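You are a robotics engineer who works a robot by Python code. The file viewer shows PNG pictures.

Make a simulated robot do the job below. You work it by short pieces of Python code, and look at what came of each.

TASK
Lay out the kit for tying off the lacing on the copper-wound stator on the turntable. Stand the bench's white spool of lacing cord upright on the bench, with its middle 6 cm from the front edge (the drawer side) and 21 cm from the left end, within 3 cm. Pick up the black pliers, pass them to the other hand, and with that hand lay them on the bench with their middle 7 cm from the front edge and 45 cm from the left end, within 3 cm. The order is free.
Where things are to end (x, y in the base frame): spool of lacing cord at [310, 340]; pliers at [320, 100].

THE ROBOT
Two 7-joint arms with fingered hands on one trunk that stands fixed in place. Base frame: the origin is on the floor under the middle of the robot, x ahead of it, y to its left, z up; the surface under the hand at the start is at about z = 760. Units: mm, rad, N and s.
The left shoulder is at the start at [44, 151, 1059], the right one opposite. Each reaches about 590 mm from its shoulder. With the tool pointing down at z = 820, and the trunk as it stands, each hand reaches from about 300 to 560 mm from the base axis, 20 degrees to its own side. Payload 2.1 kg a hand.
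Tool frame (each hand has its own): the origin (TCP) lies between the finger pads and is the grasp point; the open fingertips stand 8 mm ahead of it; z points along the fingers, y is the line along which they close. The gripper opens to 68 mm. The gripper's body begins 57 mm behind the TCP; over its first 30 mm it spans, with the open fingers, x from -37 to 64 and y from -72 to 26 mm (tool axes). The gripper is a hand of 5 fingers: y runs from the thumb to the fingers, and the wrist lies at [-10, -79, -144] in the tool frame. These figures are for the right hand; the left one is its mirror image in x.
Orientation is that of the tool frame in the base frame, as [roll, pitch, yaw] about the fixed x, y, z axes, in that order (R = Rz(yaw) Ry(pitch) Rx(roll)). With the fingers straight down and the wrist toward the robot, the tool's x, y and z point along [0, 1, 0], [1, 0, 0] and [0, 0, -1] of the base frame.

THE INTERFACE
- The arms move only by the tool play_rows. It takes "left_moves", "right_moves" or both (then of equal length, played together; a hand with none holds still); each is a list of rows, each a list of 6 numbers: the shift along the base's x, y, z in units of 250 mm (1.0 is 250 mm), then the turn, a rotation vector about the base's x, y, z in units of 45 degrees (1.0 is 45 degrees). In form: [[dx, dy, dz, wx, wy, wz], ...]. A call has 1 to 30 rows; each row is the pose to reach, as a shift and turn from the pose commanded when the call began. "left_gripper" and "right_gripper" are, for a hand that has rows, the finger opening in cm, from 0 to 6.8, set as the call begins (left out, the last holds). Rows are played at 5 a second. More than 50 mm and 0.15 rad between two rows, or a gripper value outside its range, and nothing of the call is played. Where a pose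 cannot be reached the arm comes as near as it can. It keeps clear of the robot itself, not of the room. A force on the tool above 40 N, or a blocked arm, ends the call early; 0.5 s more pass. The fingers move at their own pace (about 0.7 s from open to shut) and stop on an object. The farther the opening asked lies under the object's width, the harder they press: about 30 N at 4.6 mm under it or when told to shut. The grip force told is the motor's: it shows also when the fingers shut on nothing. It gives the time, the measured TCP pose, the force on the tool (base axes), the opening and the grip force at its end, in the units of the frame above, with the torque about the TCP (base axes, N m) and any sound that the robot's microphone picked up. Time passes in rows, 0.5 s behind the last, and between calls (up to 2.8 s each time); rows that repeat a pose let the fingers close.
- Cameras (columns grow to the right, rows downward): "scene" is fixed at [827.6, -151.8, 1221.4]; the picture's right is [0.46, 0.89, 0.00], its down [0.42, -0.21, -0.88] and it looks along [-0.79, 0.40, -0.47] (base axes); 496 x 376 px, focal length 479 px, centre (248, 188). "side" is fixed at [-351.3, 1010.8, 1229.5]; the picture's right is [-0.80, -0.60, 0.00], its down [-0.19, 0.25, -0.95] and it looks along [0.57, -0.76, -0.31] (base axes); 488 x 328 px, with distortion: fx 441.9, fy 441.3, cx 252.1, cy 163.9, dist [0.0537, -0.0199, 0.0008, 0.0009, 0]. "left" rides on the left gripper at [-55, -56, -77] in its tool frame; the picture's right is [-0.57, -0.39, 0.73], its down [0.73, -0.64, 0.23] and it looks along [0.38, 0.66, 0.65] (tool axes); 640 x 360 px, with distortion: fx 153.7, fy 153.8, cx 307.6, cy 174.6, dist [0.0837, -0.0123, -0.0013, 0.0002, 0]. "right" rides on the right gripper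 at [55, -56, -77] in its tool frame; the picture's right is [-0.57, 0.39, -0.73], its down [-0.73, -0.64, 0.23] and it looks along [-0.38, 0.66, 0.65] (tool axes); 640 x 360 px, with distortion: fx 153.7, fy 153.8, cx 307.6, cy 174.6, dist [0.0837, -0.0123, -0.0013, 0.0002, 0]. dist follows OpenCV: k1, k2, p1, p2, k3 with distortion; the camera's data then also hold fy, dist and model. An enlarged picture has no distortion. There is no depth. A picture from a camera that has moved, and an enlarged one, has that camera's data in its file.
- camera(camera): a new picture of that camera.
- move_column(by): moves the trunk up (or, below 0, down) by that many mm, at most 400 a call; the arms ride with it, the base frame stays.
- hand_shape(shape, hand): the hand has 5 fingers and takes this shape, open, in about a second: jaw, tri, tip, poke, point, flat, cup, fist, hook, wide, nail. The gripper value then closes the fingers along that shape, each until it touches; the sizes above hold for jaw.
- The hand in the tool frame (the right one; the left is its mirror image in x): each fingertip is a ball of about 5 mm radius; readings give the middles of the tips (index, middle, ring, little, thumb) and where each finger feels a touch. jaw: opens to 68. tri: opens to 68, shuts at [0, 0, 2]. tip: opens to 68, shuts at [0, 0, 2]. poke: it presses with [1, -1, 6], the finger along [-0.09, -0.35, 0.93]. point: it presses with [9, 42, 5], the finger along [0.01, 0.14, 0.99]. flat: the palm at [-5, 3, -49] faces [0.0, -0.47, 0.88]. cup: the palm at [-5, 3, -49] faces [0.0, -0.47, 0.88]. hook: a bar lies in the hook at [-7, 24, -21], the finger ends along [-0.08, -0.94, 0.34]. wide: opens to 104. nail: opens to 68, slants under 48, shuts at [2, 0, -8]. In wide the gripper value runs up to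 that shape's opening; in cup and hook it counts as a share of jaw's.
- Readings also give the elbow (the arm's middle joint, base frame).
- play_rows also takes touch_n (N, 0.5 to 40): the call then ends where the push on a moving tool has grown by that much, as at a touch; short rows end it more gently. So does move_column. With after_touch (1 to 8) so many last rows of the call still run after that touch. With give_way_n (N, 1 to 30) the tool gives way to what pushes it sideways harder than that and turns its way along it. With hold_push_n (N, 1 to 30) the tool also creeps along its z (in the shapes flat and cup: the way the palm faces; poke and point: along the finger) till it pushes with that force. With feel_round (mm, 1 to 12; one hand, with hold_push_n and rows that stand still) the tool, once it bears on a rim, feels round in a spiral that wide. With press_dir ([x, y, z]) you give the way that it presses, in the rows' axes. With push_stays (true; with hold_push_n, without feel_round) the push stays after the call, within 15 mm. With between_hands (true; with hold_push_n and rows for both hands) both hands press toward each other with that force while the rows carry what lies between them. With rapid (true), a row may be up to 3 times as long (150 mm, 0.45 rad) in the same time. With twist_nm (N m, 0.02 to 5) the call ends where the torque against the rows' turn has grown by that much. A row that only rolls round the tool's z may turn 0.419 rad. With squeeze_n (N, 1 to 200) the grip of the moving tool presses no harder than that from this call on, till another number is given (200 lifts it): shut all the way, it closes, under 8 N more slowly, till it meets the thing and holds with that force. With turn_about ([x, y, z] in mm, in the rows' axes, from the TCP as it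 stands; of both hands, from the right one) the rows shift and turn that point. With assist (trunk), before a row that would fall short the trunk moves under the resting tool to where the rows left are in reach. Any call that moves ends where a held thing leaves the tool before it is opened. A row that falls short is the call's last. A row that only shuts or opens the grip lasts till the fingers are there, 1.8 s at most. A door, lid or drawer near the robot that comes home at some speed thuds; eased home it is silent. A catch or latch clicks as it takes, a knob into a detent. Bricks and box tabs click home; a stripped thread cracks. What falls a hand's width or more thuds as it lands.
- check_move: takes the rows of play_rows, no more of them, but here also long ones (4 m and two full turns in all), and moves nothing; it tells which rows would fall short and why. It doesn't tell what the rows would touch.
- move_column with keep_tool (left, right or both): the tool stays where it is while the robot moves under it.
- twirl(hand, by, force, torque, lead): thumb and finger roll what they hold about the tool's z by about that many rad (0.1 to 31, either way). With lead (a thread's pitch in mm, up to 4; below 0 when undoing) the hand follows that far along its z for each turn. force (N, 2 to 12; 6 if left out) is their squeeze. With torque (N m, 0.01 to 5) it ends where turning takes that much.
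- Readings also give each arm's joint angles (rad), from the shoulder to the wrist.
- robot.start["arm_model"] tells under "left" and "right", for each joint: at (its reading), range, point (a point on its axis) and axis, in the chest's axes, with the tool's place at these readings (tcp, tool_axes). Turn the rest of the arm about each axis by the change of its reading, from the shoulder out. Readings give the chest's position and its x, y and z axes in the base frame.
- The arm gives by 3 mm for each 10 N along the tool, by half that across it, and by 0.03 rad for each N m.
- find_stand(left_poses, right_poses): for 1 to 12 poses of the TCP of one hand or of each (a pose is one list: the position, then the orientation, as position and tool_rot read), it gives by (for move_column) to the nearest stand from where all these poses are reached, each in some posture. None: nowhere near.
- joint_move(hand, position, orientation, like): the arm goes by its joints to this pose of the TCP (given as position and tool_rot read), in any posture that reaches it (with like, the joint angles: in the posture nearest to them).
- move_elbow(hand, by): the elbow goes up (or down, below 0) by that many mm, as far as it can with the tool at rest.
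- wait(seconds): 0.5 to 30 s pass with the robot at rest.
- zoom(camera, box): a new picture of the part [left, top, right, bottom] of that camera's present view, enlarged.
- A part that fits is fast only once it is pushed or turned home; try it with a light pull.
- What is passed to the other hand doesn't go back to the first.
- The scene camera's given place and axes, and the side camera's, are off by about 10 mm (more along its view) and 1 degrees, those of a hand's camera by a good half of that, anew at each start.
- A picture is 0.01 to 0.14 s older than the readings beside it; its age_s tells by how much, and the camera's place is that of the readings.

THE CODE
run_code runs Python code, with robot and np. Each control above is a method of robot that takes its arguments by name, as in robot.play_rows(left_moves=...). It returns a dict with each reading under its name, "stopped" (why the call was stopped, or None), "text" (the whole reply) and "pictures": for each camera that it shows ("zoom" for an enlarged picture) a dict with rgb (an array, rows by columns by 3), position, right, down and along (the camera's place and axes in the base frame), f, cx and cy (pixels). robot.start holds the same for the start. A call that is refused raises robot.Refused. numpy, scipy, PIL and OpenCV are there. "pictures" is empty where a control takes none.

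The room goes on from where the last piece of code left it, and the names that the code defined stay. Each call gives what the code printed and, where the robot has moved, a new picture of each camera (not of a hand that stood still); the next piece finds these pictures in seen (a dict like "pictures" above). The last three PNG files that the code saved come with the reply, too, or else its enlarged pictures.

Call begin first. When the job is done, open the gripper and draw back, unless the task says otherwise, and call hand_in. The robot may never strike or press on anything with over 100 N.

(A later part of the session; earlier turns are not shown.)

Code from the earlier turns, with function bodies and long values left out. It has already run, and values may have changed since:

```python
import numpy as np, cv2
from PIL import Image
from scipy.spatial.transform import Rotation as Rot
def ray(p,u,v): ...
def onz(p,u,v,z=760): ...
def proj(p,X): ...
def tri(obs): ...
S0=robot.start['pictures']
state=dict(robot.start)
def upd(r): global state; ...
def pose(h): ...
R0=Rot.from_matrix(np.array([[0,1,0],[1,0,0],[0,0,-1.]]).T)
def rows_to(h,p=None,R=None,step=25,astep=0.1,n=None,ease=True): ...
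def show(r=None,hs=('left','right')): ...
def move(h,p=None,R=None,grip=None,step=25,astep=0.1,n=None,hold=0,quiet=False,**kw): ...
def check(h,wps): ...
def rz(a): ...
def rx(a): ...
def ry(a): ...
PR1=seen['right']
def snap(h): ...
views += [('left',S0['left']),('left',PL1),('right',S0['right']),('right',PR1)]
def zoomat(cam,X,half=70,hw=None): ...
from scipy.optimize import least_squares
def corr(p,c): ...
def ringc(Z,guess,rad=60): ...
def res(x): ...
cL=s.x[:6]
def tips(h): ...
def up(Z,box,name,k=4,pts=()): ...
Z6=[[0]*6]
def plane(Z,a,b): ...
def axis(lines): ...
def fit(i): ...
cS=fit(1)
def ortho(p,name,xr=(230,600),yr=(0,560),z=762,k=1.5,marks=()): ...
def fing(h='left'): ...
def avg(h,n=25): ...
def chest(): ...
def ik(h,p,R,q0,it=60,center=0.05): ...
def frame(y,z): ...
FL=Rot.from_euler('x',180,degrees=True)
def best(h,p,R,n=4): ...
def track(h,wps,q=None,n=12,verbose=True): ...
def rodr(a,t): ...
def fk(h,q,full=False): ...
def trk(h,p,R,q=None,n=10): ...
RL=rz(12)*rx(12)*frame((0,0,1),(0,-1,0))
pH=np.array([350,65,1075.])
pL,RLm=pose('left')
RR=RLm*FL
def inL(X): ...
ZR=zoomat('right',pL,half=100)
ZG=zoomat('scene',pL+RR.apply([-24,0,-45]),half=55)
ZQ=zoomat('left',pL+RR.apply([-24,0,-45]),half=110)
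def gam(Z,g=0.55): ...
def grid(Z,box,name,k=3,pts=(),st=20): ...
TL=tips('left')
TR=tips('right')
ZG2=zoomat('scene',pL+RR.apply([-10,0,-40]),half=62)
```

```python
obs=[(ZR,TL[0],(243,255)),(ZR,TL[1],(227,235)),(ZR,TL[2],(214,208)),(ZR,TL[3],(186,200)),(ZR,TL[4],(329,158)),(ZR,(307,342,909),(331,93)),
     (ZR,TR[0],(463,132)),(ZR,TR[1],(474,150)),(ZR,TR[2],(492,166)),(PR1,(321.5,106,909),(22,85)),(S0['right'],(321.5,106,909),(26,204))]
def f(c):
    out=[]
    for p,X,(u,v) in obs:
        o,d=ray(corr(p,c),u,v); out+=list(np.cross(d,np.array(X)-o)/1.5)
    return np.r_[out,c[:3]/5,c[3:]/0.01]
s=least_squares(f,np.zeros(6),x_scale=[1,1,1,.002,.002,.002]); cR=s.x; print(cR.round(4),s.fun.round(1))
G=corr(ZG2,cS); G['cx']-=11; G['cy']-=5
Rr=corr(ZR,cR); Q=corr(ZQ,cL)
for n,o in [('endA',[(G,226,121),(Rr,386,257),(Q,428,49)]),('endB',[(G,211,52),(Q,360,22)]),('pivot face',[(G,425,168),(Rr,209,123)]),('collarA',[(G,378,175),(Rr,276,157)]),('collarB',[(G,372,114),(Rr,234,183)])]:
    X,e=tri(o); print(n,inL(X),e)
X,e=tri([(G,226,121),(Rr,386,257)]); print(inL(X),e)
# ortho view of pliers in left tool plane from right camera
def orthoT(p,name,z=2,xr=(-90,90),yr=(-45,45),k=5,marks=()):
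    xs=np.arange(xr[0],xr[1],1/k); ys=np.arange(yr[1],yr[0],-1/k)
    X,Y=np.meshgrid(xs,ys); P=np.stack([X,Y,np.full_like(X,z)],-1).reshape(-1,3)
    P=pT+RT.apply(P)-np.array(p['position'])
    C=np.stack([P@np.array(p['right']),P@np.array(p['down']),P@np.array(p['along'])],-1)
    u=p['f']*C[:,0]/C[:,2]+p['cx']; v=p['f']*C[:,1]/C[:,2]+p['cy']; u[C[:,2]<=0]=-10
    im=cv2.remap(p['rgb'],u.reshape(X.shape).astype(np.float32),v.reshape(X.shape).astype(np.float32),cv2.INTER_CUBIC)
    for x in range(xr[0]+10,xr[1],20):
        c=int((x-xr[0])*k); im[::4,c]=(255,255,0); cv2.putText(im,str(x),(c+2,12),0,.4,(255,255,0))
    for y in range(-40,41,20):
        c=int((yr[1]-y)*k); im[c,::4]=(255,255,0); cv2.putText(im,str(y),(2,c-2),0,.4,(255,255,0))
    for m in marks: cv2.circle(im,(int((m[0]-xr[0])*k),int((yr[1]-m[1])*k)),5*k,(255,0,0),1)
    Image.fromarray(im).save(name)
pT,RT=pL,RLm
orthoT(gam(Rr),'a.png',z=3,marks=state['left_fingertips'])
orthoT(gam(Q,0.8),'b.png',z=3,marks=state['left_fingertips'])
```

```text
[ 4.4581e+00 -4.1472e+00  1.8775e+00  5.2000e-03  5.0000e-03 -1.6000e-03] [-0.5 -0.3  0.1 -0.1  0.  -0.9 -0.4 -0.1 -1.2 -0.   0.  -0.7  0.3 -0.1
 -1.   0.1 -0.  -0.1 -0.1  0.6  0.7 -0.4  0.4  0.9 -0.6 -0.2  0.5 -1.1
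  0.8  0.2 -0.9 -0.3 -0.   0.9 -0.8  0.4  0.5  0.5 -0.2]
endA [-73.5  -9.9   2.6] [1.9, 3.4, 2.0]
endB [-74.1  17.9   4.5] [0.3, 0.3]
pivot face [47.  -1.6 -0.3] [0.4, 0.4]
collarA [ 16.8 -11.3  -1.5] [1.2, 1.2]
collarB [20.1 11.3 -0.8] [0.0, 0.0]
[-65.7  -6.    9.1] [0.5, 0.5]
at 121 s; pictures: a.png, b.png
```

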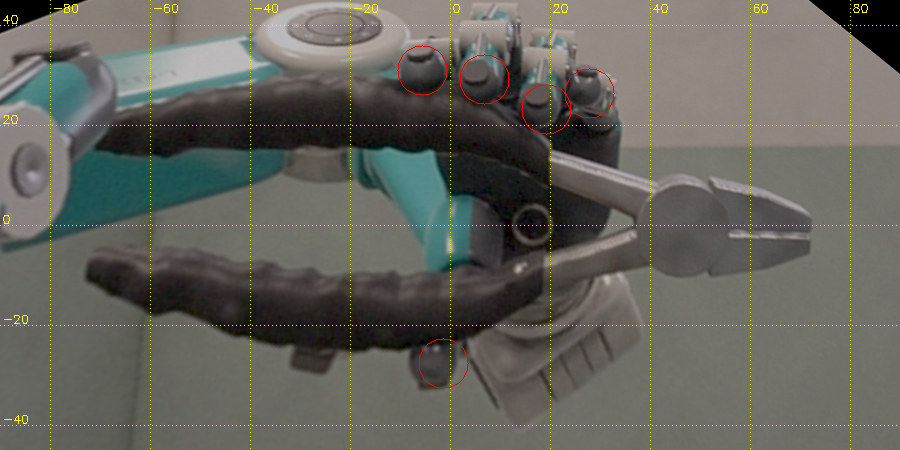

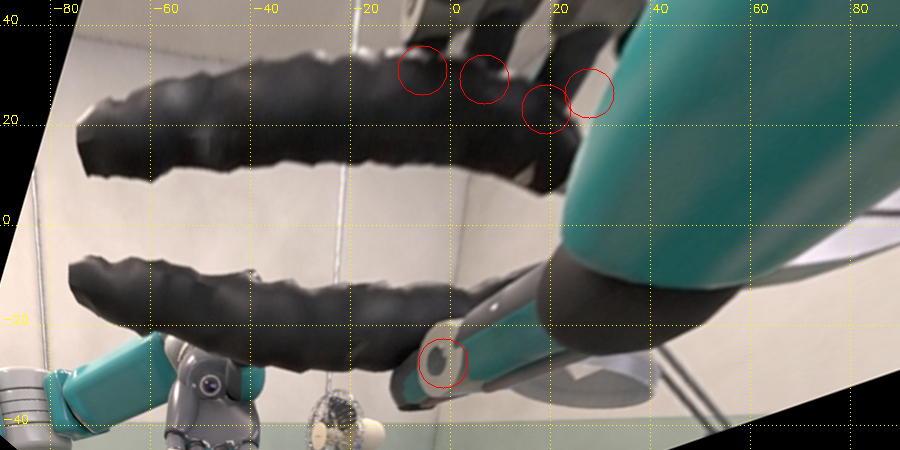

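```python
xp=np.array([120.8,-5.5,-8.8]);xp/=np.linalg.norm(xp)
yp=np.array([0,1,0.025]);yp-=xp*(yp@xp);yp/=np.linalg.norm(yp)
Rp=Rot.from_matrix(np.array([xp,yp,np.cross(xp,yp)]).T)
pL,RLm=pose('left')
RR=RLm*Rp*FL
pG=pL+RLm.apply([-24,2.2,3.0])
check('right',[(pG+RR.apply([0,0,-18]),RR),(pG,RR)])
lastr=move('right',pG+RR.apply([0,0,-40]),RR,step=10)
lastr=move('right',pG+RR.apply([0,0,-18]),RR,step=5,hold=2,touch_n=3)
show(None,('left',)); fing()
pL,RLm=pose('left'); print(inL(tips('right')))
ZR=zoomat('right',pG,half=110)
ZG=zoomat('scene',pG,half=40)
ZQ=zoomat('left',pG,half=110)
Image.fromarray(gam(ZR)['rgb']).save('a.png');Image.fromarray(gam(ZG,0.7)['rgb']).resize((992,752),Image.BICUBIC).save('b.png');Image.fromarray(gam(ZQ,0.8)['rgb']).save('c.png')
```

```text
every row is in reach
right fingertips at the last pose, as now bent (base frame): [[331.0, 68.0, 1042.0], [320.0, 66.0, 1042.0], [310.0, 60.0, 1041.0], [304.0, 45.0, 1041.0], [334.0, 50.0, 1117.0]]
right [342.4, 19.0, 1069.2] [-1.353, 0.036, 0.29] F [0.5, 1.5, -0.7] T [0.04, 0.01, -0.03] w 67.5 g 0.0 elbow [228.1, -265.3, 1059.0] q [1.585, 0.654, -1.192, 1.553, -0.703, 1.23, -0.979]
right [335.6, 43.4, 1074.4] [-1.345, 0.031, 0.292] F [-0.3, 0.4, 0.0] T [0.01, 0.03, -0.02] w 67.5 g 0.1 elbow [237.7, -252.8, 1057.3] q [1.597, 0.602, -1.201, 1.587, -0.73, 1.161, -0.927]
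left [351.6, 66.2, 1075.6] [1.769, 0.004, 0.211] F [-0.4, -0.1, -2.3] T [0.0, 0.0, -0.01] w 37.1 g 24.9 elbow [172.3, 317.6, 1124.2] q [-0.881, 2.208, 0.614, 1.869, 1.154, 1.155, 0.606]
left tips [[-4.1, 31.2, 2.9], [7.0, 28.6, 3.4], [18.2, 24.9, -0.1], [27.8, 26.3, -7.9], [-1.1, -27.7, 2.9]] touch [[-5.4, 29.1, 2.7], [8.3, 25.6, 2.5], [15.9, 21.5, 0.1], None, [-1.1, -26.1, 1.7]]
[[-18.6 -35.2  16. ]
 [-29.9 -35.5  15.9]
 [-40.3 -35.8  19.8]
 [-49.1 -33.4  33.7]
 [-18.9  40.8  19.6]]
at 124 s; pictures: scene, right, side, a.png, b.png, c.png
```

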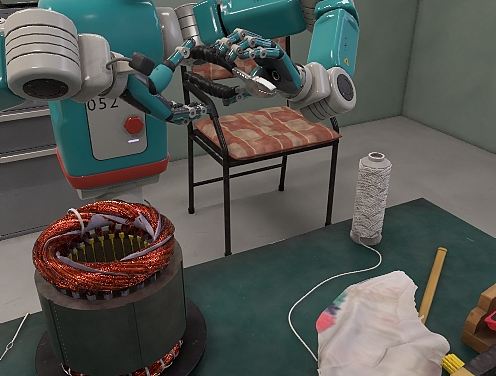

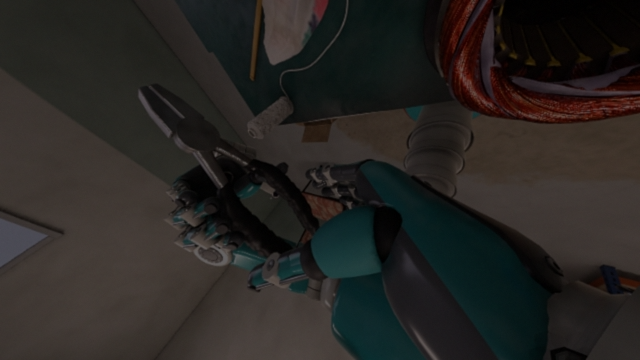

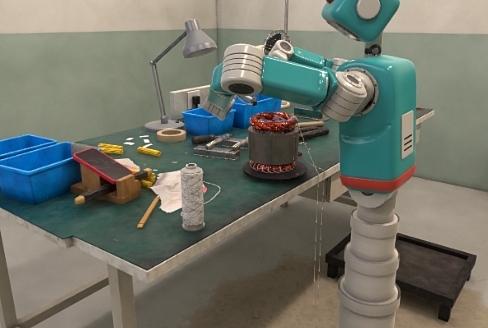

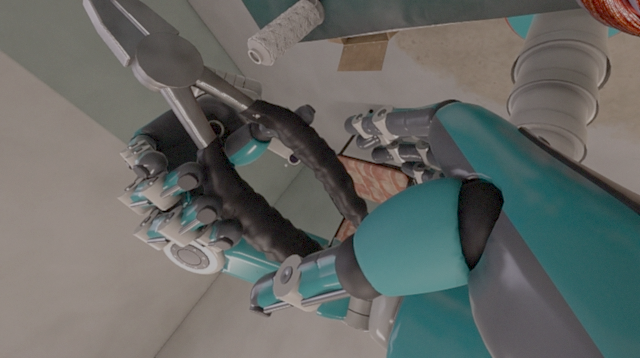

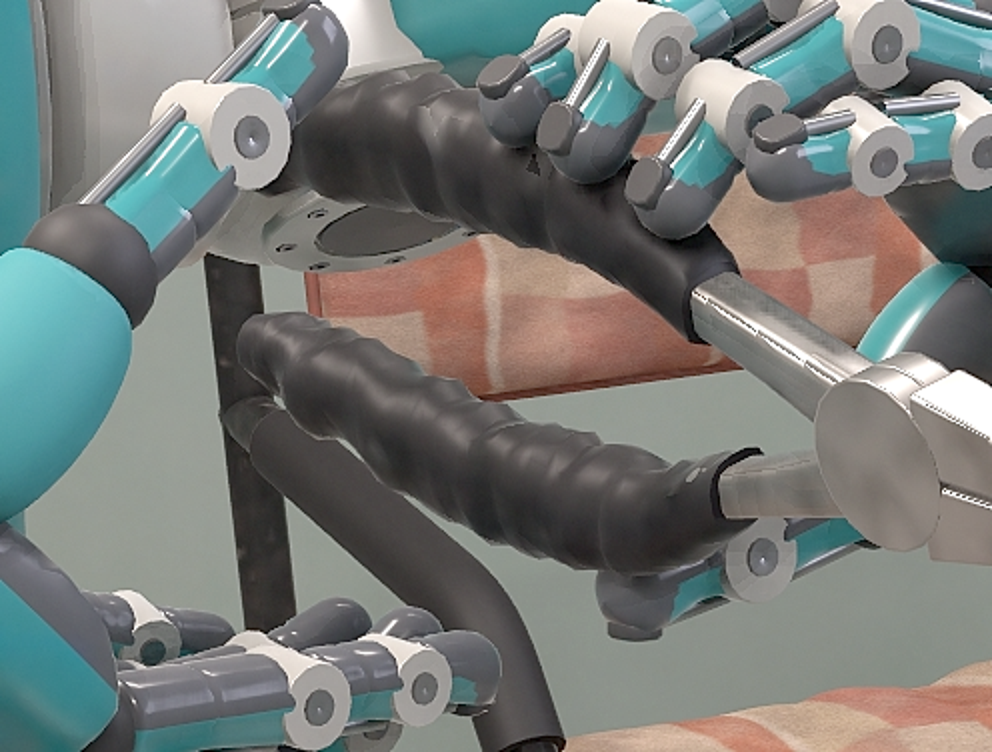

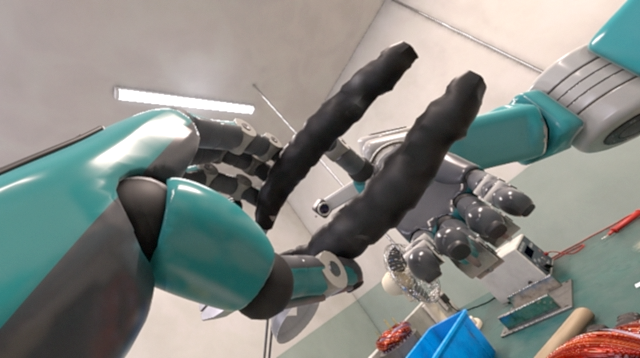

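```python
pG=pL+RLm.apply([-24.5,2.2,3.0])
lastr=move('right',pG,RR,step=3,hold=2,touch_n=2.5)
show(None,('left',)); fing(); fing('right')
pL,RLm=pose('left'); print(inL(tips('right')))
ZR=zoomat('right',pG,half=110)
ZG=zoomat('scene',pG,half=40)
ZQ=zoomat('left',pG,half=110)
Image.fromarray(gam(ZR)['rgb']).save('a.png');Image.fromarray(gam(ZG,0.7)['rgb']).resize((992,752),Image.BICUBIC).save('b.png');Image.fromarray(gam(ZQ,0.8)['rgb']).save('c.png')
```

```text
right [326.7, 56.2, 1075.4] [-1.345, 0.031, 0.291] F [0.5, -1.3, 0.1] T [-0.01, 0.01, -0.01] w 67.5 g 0.1 elbow [242.4, -251.1, 1058.8] q [1.606, 0.578, -1.213, 1.634, -0.752, 1.101, -0.876]
left [351.6, 66.3, 1075.6] [1.769, 0.004, 0.211] F [0.4, 0.5, -2.0] T [-0.02, 0.01, 0.04] w 37.2 g 24.8 elbow [172.3, 317.6, 1124.2] q [-0.881, 2.208, 0.614, 1.869, 1.154, 1.155, 0.606]
left tips [[-4.1, 31.2, 2.9], [6.0, 28.7, 2.7], [18.4, 24.2, 1.7], [27.8, 26.3, -7.9], [-1.1, -27.7, 2.9]] touch [[-5.3, 29.0, 1.5], [5.9, 26.5, 2.0], [16.3, 20.8, 0.3], None, [-1.2, -26.0, 1.8]]
right tips [[3.6, 37.6, 1.6], [-7.6, 38.4, 2.6], [-18.3, 39.1, -0.6], [-28.2, 36.7, -13.7], [-0.2, -38.4, 0.2]] touch None
[[-24.6 -37.    1.8]
 [-35.9 -37.3   1.6]
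 [-46.4 -37.7   5.6]
 [-55.2 -35.2  19.4]
 [-25.   39.    5.4]]
at 126 s; pictures: scene, right, side, a.png, b.png, c.png
```

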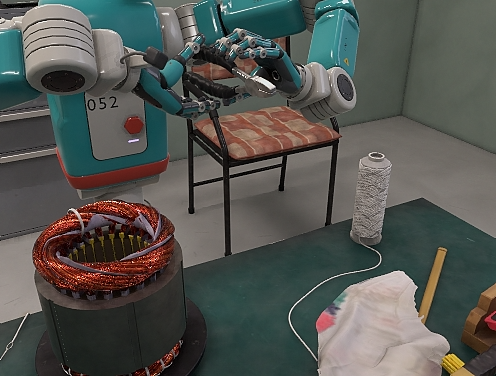

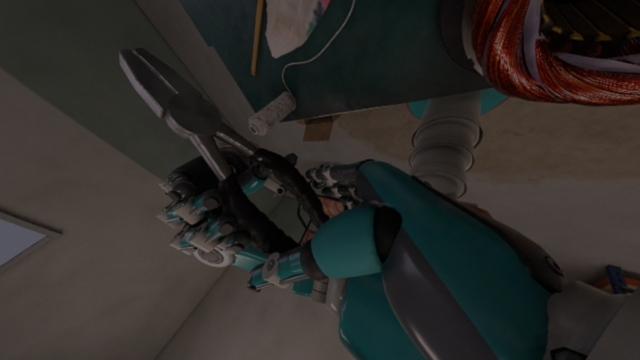

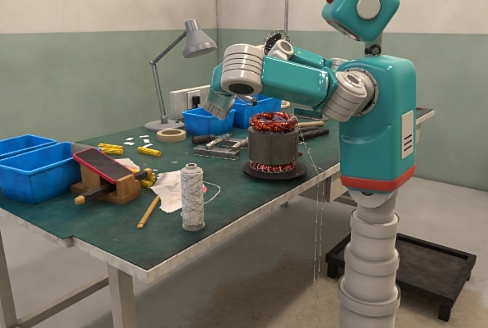

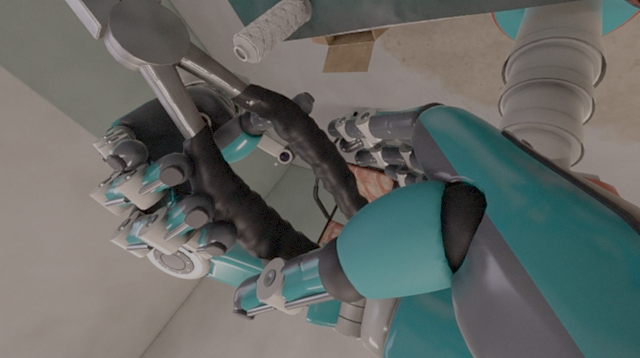

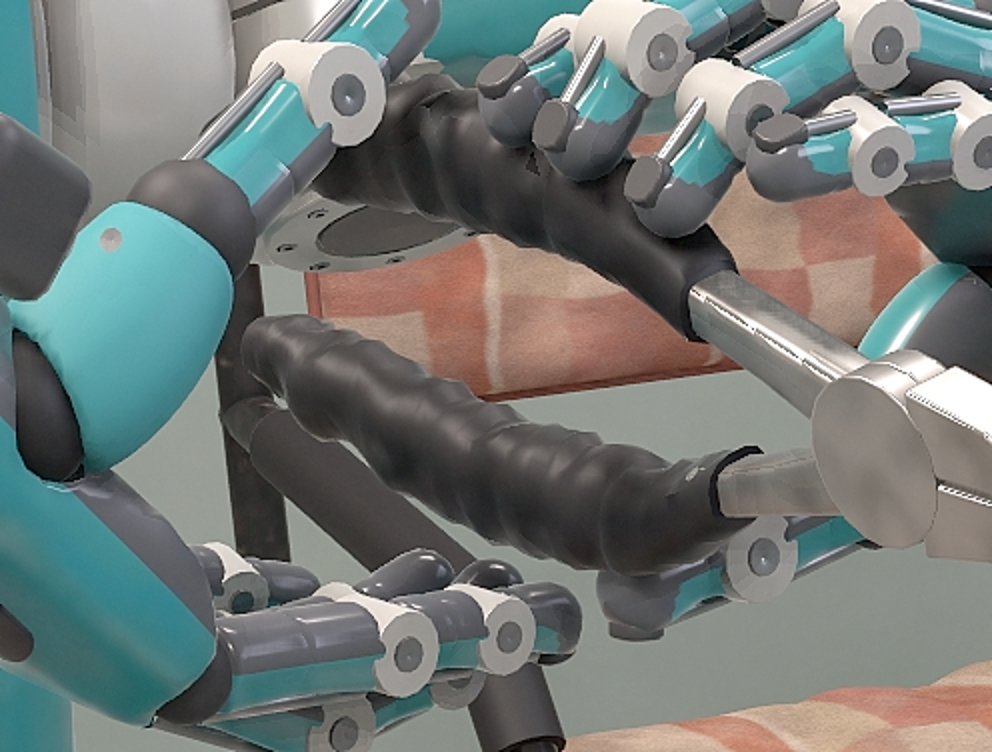

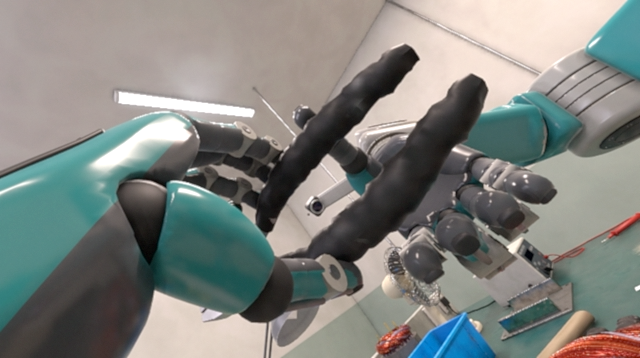

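```python
d=RLm.apply([0,1,-2.0])/250
lastr=upd(robot.play_rows(right_moves=[list(d)+[0,0,0]]*3)); print(inL(tips('right')))
lastr=upd(robot.play_rows(right_moves=Z6*6,right_gripper=0,squeeze_n=7)); show(lastr); fing(); fing('right')
pL,RLm=pose('left'); print(inL(tips('right')))
ZR=zoomat('right',pG,half=110)
ZG=zoomat('scene',pG,half=40)
ZQ=zoomat('left',pG,half=110)
Image.fromarray(gam(ZR)['rgb']).save('a.png');Image.fromarray(gam(ZG,0.7)['rgb']).resize((992,752),Image.BICUBIC).save('b.png');Image.fromarray(gam(ZQ,0.8)['rgb']).save('c.png')
```

```text
[[-23.9 -34.2  -0.9]
 [-35.2 -34.5  -1. ]
 [-45.6 -34.8   2.9]
 [-54.4 -32.4  16.8]
 [-24.2  41.8   2.7]]
left [351.7, 66.3, 1075.5] [1.769, 0.004, 0.213] F [0.3, -0.2, -1.8] T [0.04, 0.02, 0.04] w 37.2 g 24.6 elbow [172.3, 317.6, 1124.2] q [-0.881, 2.208, 0.616, 1.869, 1.154, 1.154, 0.606]
right [327.0, 58.5, 1078.8] [-1.346, 0.031, 0.291] F [0.0, 0.1, 0.0] T [0.0, -0.08, 0.01] w 53.4 g 7.3 elbow [240.6, -248.4, 1062.8] q [1.613, 0.571, -1.211, 1.632, -0.752, 1.1, -0.869]
left tips [[-4.2, 31.4, 2.8], [6.0, 28.7, 2.7], [18.4, 24.2, 1.7], [27.8, 26.3, -7.9], [-1.1, -27.7, 2.9]] touch [[-5.4, 29.1, 2.6], [5.4, 26.9, 2.5], [16.6, 21.5, 0.1], None, [-1.1, -25.8, 2.4]]
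right tips [[3.4, 31.8, 3.7], [-6.7, 31.6, 2.9], [-17.9, 28.7, 0.8], [-29.3, 27.6, -8.5], [0.6, -31.2, 1.3]] touch [[4.1, 29.3, -0.1], [-7.2, 28.0, 1.7], [-16.8, 26.5, -0.9], None, [-0.2, -28.0, -0.4]]
[[-24.1 -28.2  -3. ]
 [-34.1 -27.6  -1.4]
 [-44.9 -24.3   1.5]
 [-55.6 -23.   11.6]
 [-23.9  34.8   1.1]]
at 129 s; pictures: scene, right, side, a.png, b.png, c.png
```

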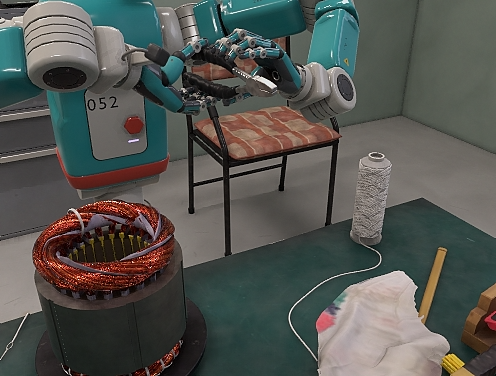

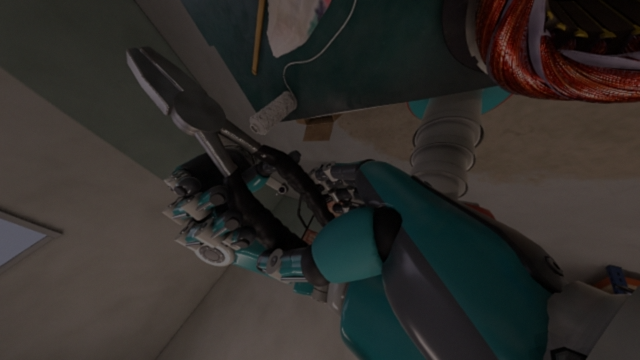

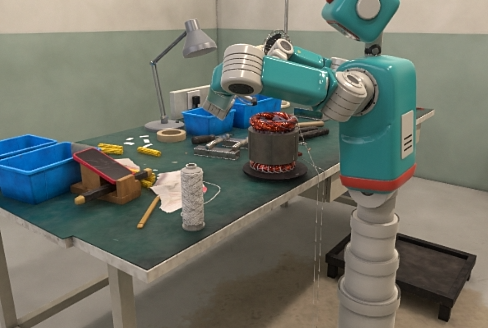

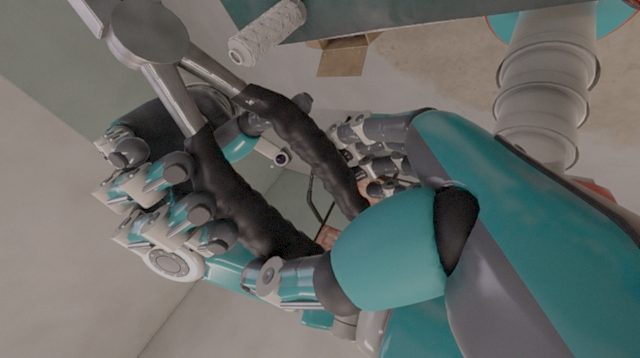

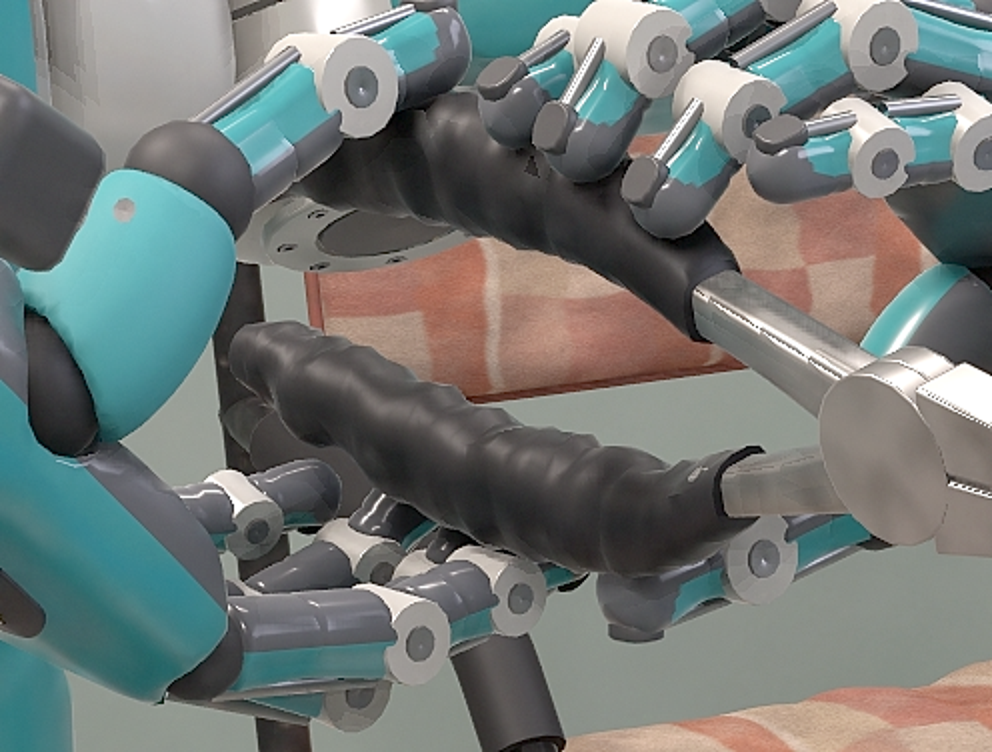

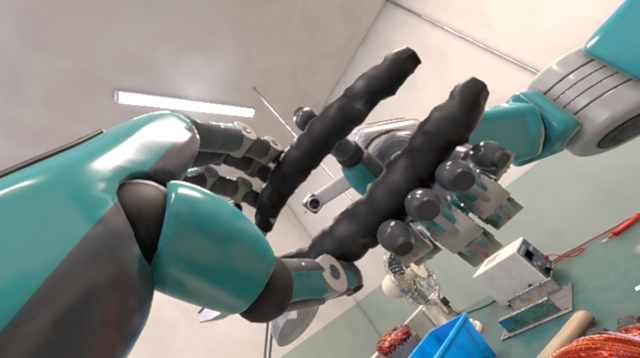

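```python
lastr=upd(robot.play_rows(right_moves=Z6*4,right_gripper=0,squeeze_n=26)); show(lastr); fing(); fing('right')
ok=state['right_grasp_force']>20 and lastr.get('right_touch') and lastr['right_touch'][4] is not None and sum(t is not None for t in lastr['right_touch'][:4])>=2
if ok:
    lastr=upd(robot.play_rows(left_moves=Z6*6,left_gripper=6.8)); show(lastr); fing(); fing('right'); print(lastr['left_mean force'],lastr['right_mean force'])
ZR=zoomat('right',pG,half=110)
ZG=zoomat('scene',pG,half=45)
ZQ=zoomat('left',pG,half=110)
Image.fromarray(gam(ZR)['rgb']).save('a.png');Image.fromarray(gam(ZG,0.7)['rgb']).save('b.png');Image.fromarray(gam(ZQ,0.8)['rgb']).save('c.png')
```

```text
left [352.0, 66.4, 1075.4] [1.769, 0.005, 0.213] F [1.8, -0.1, -2.4] T [0.03, -0.01, 0.03] w 37.1 g 25.0 elbow [172.3, 317.6, 1124.2] q [-0.883, 2.21, 0.616, 1.868, 1.155, 1.155, 0.606]
right [326.7, 58.4, 1078.9] [-1.346, 0.03, 0.288] F [-1.6, -0.4, 1.0] T [0.03, -0.05, 0.02] w 39.5 g 26.0 elbow [240.6, -248.4, 1062.8] q [1.613, 0.572, -1.211, 1.634, -0.754, 1.1, -0.867]
left tips [[-3.5, 29.9, 3.3], [6.0, 28.7, 2.7], [18.4, 24.2, 1.7], [27.8, 26.3, -7.9], [-0.3, -27.8, 1.6]] touch [[-4.8, 29.1, 2.5], [5.7, 26.8, 1.8], [15.0, 21.2, -0.9], None, [-0.1, -26.6, 2.2]]
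right tips [[4.8, 30.1, 3.1], [-7.1, 27.5, 3.4], [-17.9, 28.1, -0.4], [-27.4, 27.3, -8.9], [0.8, -28.1, 2.0]] touch [[4.8, 29.4, -2.4], [-7.0, 27.4, -0.2], [-17.8, 24.9, -0.7], [-27.3, 24.0, -8.1], [-0.2, -27.9, -2.7]]
left [350.6, 66.6, 1076.8] [1.776, 0.0, 0.212] F [0.2, 0.4, 0.1] T [-0.02, 0.0, 0.01] w 64.3 g 0.1 elbow [174.2, 316.6, 1126.6] q [-0.874, 2.208, 0.614, 1.873, 1.152, 1.148, 0.606]
right [327.4, 58.2, 1078.4] [-1.347, 0.035, 0.29] F [1.1, -0.8, -0.1] T [-0.02, 0.01, 0.0] w 34.2 g 26.5 elbow [240.6, -248.4, 1062.8] q [1.613, 0.571, -1.213, 1.628, -0.752, 1.103, -0.867]
left tips [[-3.8, 38.5, 1.8], [6.6, 39.9, 2.9], [18.0, 39.1, -0.2], [28.1, 36.7, -12.9], [0.2, -38.8, 1.2]] touch None
right tips [[3.7, 29.6, 1.6], [-7.5, 23.6, 2.5], [-18.4, 22.8, 0.2], [-28.5, 27.7, -8.2], [-0.1, -26.0, 1.9]] touch [[3.2, 30.7, -6.0], [-7.2, 27.8, -5.7], [-17.0, 24.4, -7.1], [-29.0, 22.3, -16.7], [0.7, -26.2, -3.2]]
[0.25, 0.13, -0.3] [-0.29, -0.11, 0.03]
at 134 s; pictures: scene, right, left, side, a.png, b.png, c.png
```

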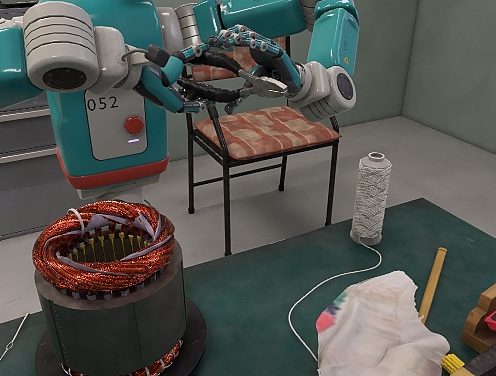

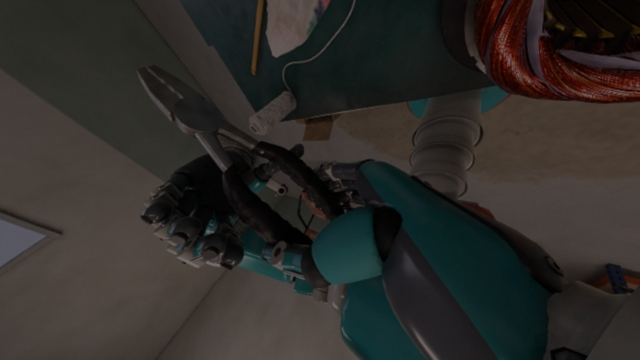

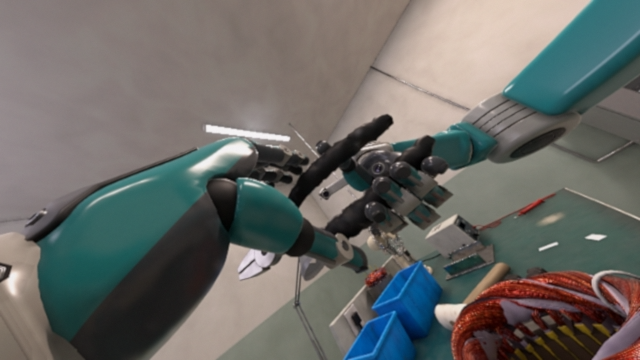

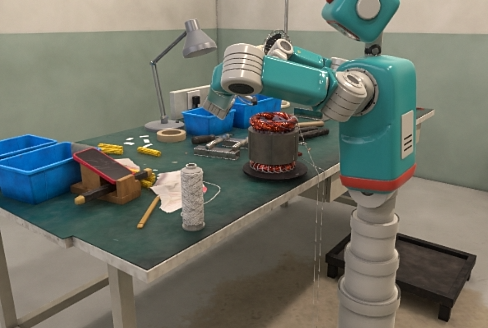

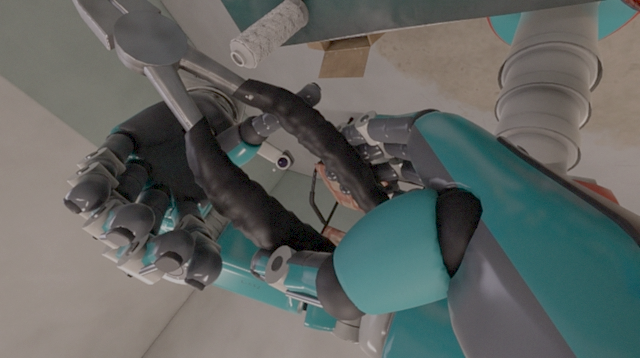

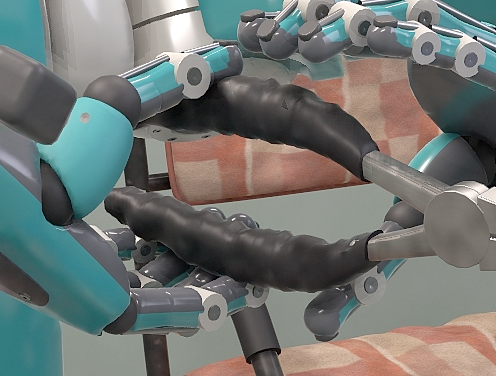

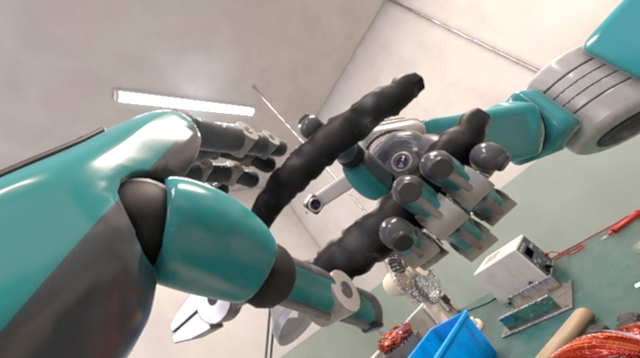

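```python
lastr=upd(robot.wait(seconds=2)); show(lastr); fing(); fing('right'); print(lastr['left_mean force'],lastr['right_mean force'])
ZG=zoomat('scene',pG,half=45)
ZQ=zoomat('left',pG,half=110)
```

```text
left [350.5, 66.5, 1076.7] [1.776, 0.0, 0.212] F [-0.3, 0.4, 0.0] T [-0.03, -0.01, -0.01] w 64.3 g 0.1 elbow [174.2, 316.6, 1126.6] q [-0.874, 2.21, 0.614, 1.873, 1.152, 1.148, 0.606]
right [327.4, 58.2, 1078.4] [-1.347, 0.035, 0.29] F [-0.5, 0.0, -0.4] T [0.0, 0.02, -0.03] w 34.3 g 25.9 elbow [240.6, -248.4, 1062.8] q [1.613, 0.571, -1.213, 1.628, -0.752, 1.103, -0.867]
left tips [[-3.8, 38.5, 1.8], [6.6, 39.9, 2.9], [18.0, 39.1, -0.2], [28.1, 36.7, -12.9], [0.2, -38.8, 1.2]] touch None
right tips [[4.2, 29.6, 1.8], [-7.0, 24.4, 2.7], [-18.4, 25.1, 0.8], [-28.5, 27.7, -8.2], [-0.7, -26.1, 2.5]] touch [[5.6, 31.1, -5.5], [-6.9, 29.1, -7.0], [-17.5, 25.3, -5.8], [-28.4, 24.8, -14.4], [-0.2, -25.9, -2.3]]
[0.04, -0.01, -0.05] [-0.07, 0.1, 0.07]
at 136 s; pictures: scene, side, 279_zoom.png, 281_zoom.png
```

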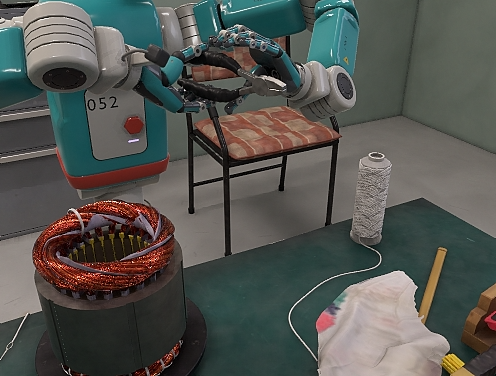

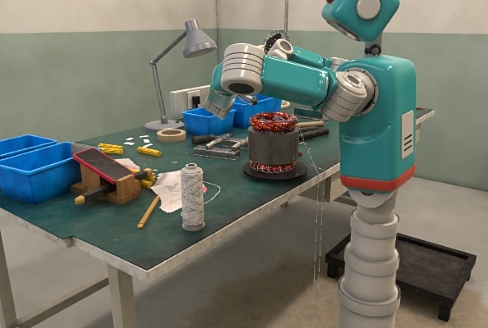

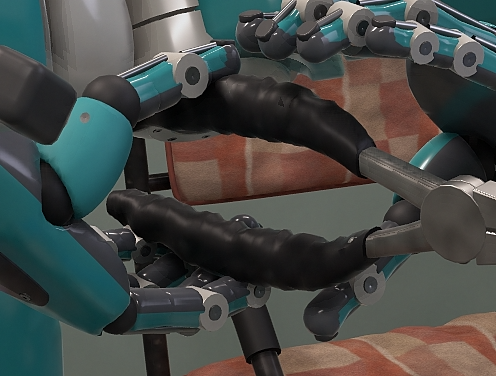

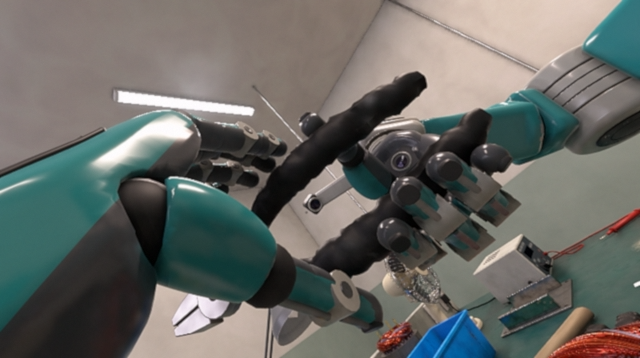

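```python
pL,RLm=pose('left')
lastr=move('left',pL+RLm.apply([0,0,-30]),RLm,step=6)
lastr=move('left',pL+RLm.apply([0,0,-90]),RLm,step=12,hold=1)
show(None,('right',)); fing('right')
ZR=zoomat('right',pG+np.array([25,0,0]),half=130)
ZG=zoomat('scene',pG+np.array([20,0,0]),half=45)
ZQ=zoomat('left',pG+np.array([20,0,0]),half=80)
TR=tips('right')
G=corr(ZG,cS); G['cx']-=11*G['f']/ZG2['f']; G['cy']-=5*G['f']/ZG2['f']
grid(gam(ZR),(100,0,560,358),'a.png',2,[proj(corr(ZR,cR),t) for t in TR])
grid(gam(ZG,0.7),(0,0,496,376),'b.png',2,[proj(G,t) for t in TR])
grid(gam(ZQ,0.8),(100,0,560,358),'c.png',2,[proj(corr(ZQ,cL),t) for t in TR])
```

```text
left [344.9, 93.9, 1083.5] [1.776, 0.0, 0.212] F [0.0, 0.2, -0.6] T [-0.01, 0.01, 0.0] w 64.3 g 0.0 elbow [152.0, 330.6, 1122.6] q [-0.794, 2.115, 0.548, 1.862, 1.061, 1.178, 0.71]
left [330.7, 151.4, 1093.6] [1.776, 0.001, 0.21] F [-0.7, -0.1, 0.0] T [-0.01, -0.01, 0.01] w 64.3 g 0.0 elbow [115.4, 352.2, 1115.2] q [-0.609, 1.934, 0.415, 1.78, 0.862, 1.262, 0.956]
right [327.4, 58.3, 1078.4] [-1.347, 0.035, 0.289] F [-0.1, -0.4, 0.2] T [-0.02, 0.05, 0.02] w 34.3 g 25.9 elbow [238.5, -250.3, 1061.6] q [1.613, 0.571, -1.213, 1.627, -0.75, 1.105, -0.869]
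right tips [[3.4, 30.3, 1.7], [-8.2, 23.4, 3.1], [-18.2, 23.3, 0.6], [-28.3, 27.9, -7.6], [0.7, -25.9, 2.4]] touch [[4.8, 30.8, -5.9], [-8.1, 28.8, -6.8], [-18.5, 24.9, -6.4], [-27.9, 21.7, -16.2], [1.2, -26.3, -2.3]]
at 139 s; pictures: scene, left, side, a.png, b.png, c.png
```

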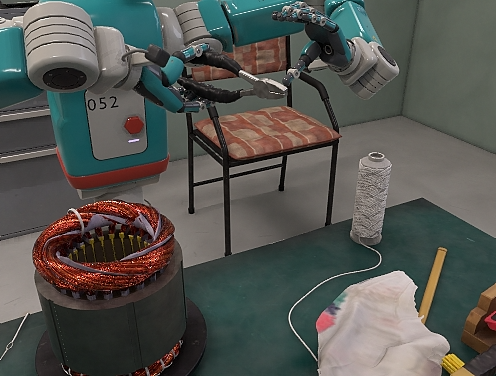

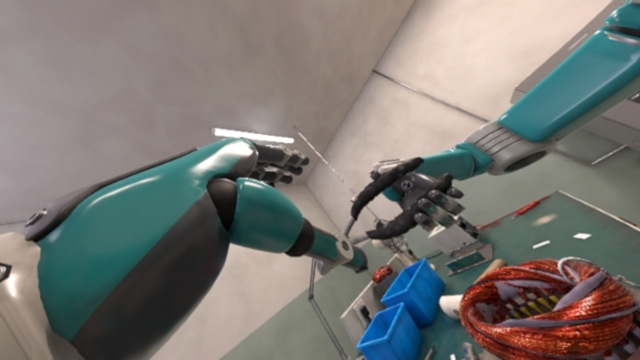

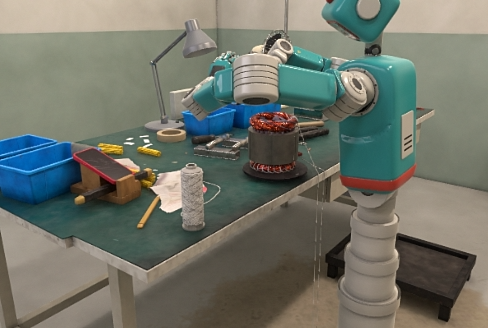

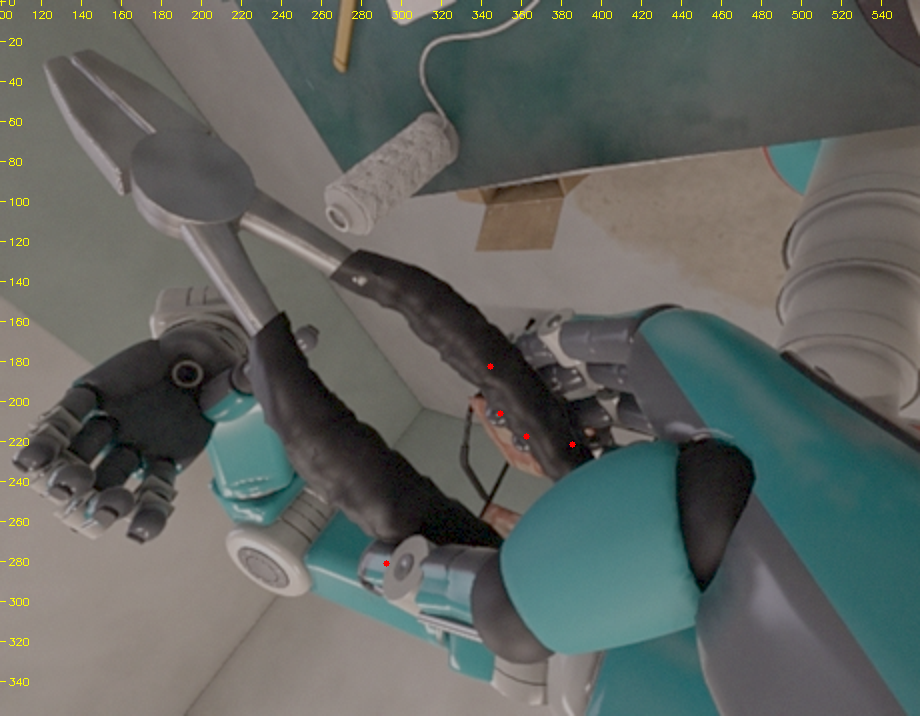

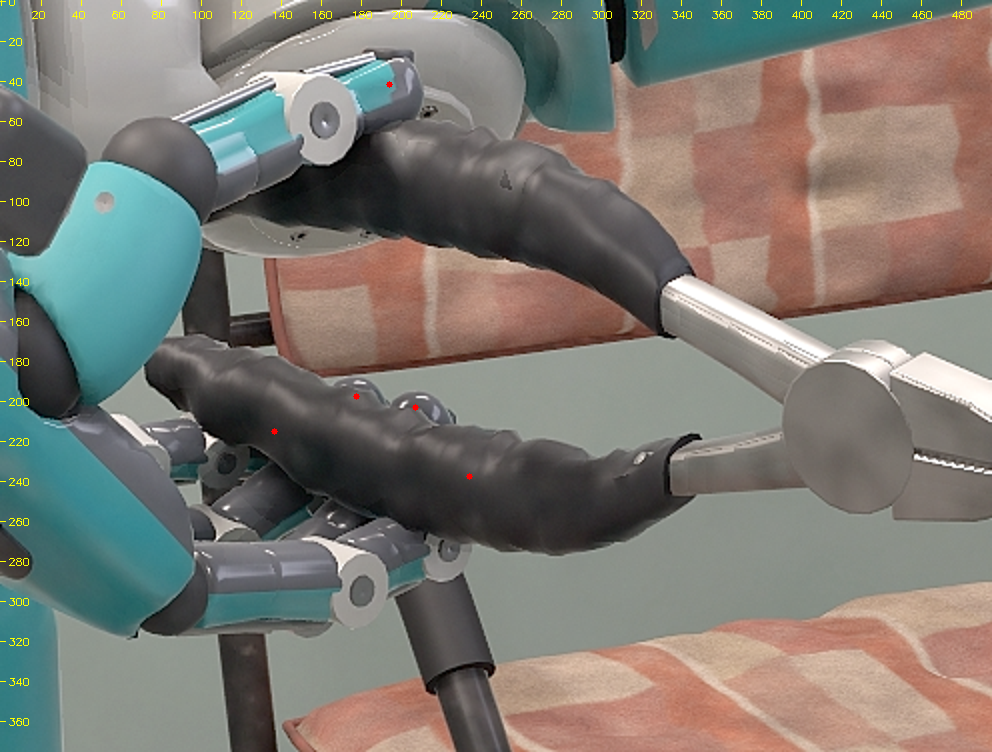

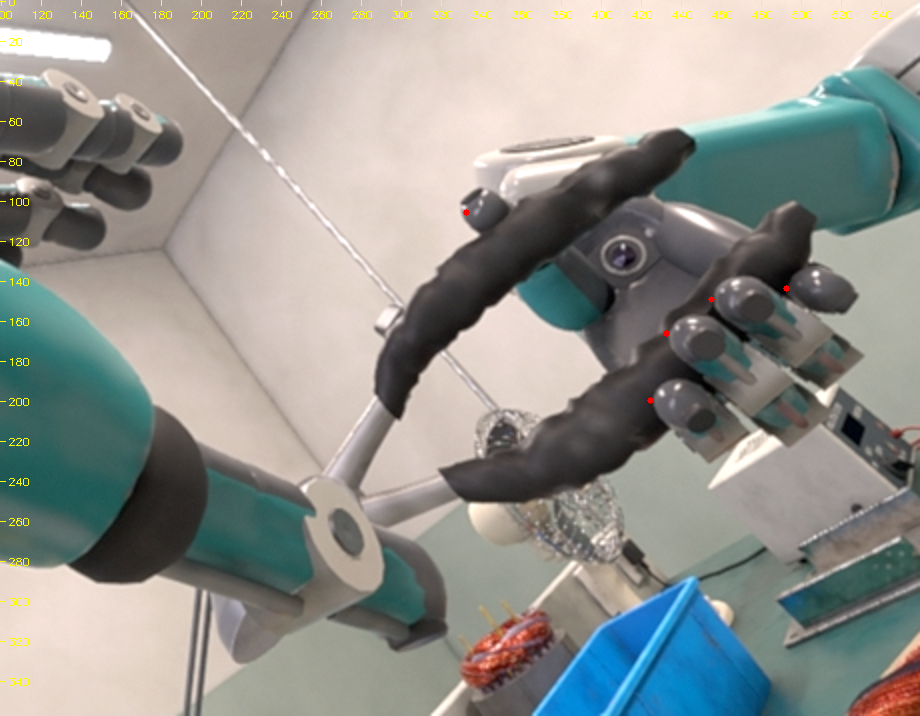

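```python
pR,RRm=pose('right')
def inR(X): return RRm.inv().apply(np.array(X)-pR).round(1)
Rr=corr(ZR,cR); Q=corr(ZQ,cL)
Q2=dict(Q); Q2['cx']+=13; Q2['cy']+=1
for n,o in [('pivot face',[(G,423,218),(Rr,196,87)]),('collarA',[(G,340,233),(Rr,270,131)]),('collarB',[(G,337,151),(Rr,234,162)]),
            ('collarA',[(G,340,233),(Rr,270,131),(Q2,324,241)]),('collarB',[(G,337,151),(Rr,234,162),(Q2,294,202)]),('endA',[(G,76,184),(Q2,500,106)])]:
    X,e=tri(o); print(n,inR(X),e)
pT,RT=pR,RRm
orthoT(gam(Rr),'a.png',z=-8,xr=(-70,110),marks=state['right_fingertips'])
ortho(corr(views[4][1],cL),'b.png',xr=(231,480),yr=(-130,200),z=770,k=2.5)
ortho(corr(PR1,cR),'c.png',xr=(231,480),yr=(-200,130),z=770,k=2.5)
check('left',[((320,230,1090),rz(-30)*RL),((310,290,1060),rz(-20)*R0)])
check('left',[((320,230,1090),RL),((310,290,1060),R0)])
```

```text
pivot face [77.6  5.1  6.1] [0.7, 0.7]
collarA [49.5 15.3  2.3] [0.8, 0.8]
collarB [49.1 -6.   5.2] [0.4, 0.4]
collarA [50.5 14.6  2. ] [1.2, 1.1, 1.3]
collarB [50.  -6.7  5.2] [1.0, 1.0, 1.6]
endA [-39.7  14.9 -17.9] [1.7, 1.7]
left hand would fall short: row 1, 2 (row 1: joint 1, 6 at its end (1 is at the shoulder); short by 10.0 mm and 0.052 rad; another posture of the arm reaches the last pose; with assist the robot looks for a place from which the rows are in reach)
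left fingertips at the last pose, as now bent (base frame): [[346.0, 274.0, 1059.0], [350.0, 284.0, 1058.0], [354.0, 295.0, 1061.0], [356.0, 305.0, 1074.0], [275.0, 305.0, 1060.0]]
every row is in reach
left fingertips at the last pose, as now bent (base frame): [[349.0, 287.0, 1059.0], [350.0, 298.0, 1058.0], [350.0, 309.0, 1061.0], [348.0, 319.0, 1074.0], [272.0, 291.0, 1060.0]]
at 139 s; pictures: scene, side, a.png, b.png, c.png
```

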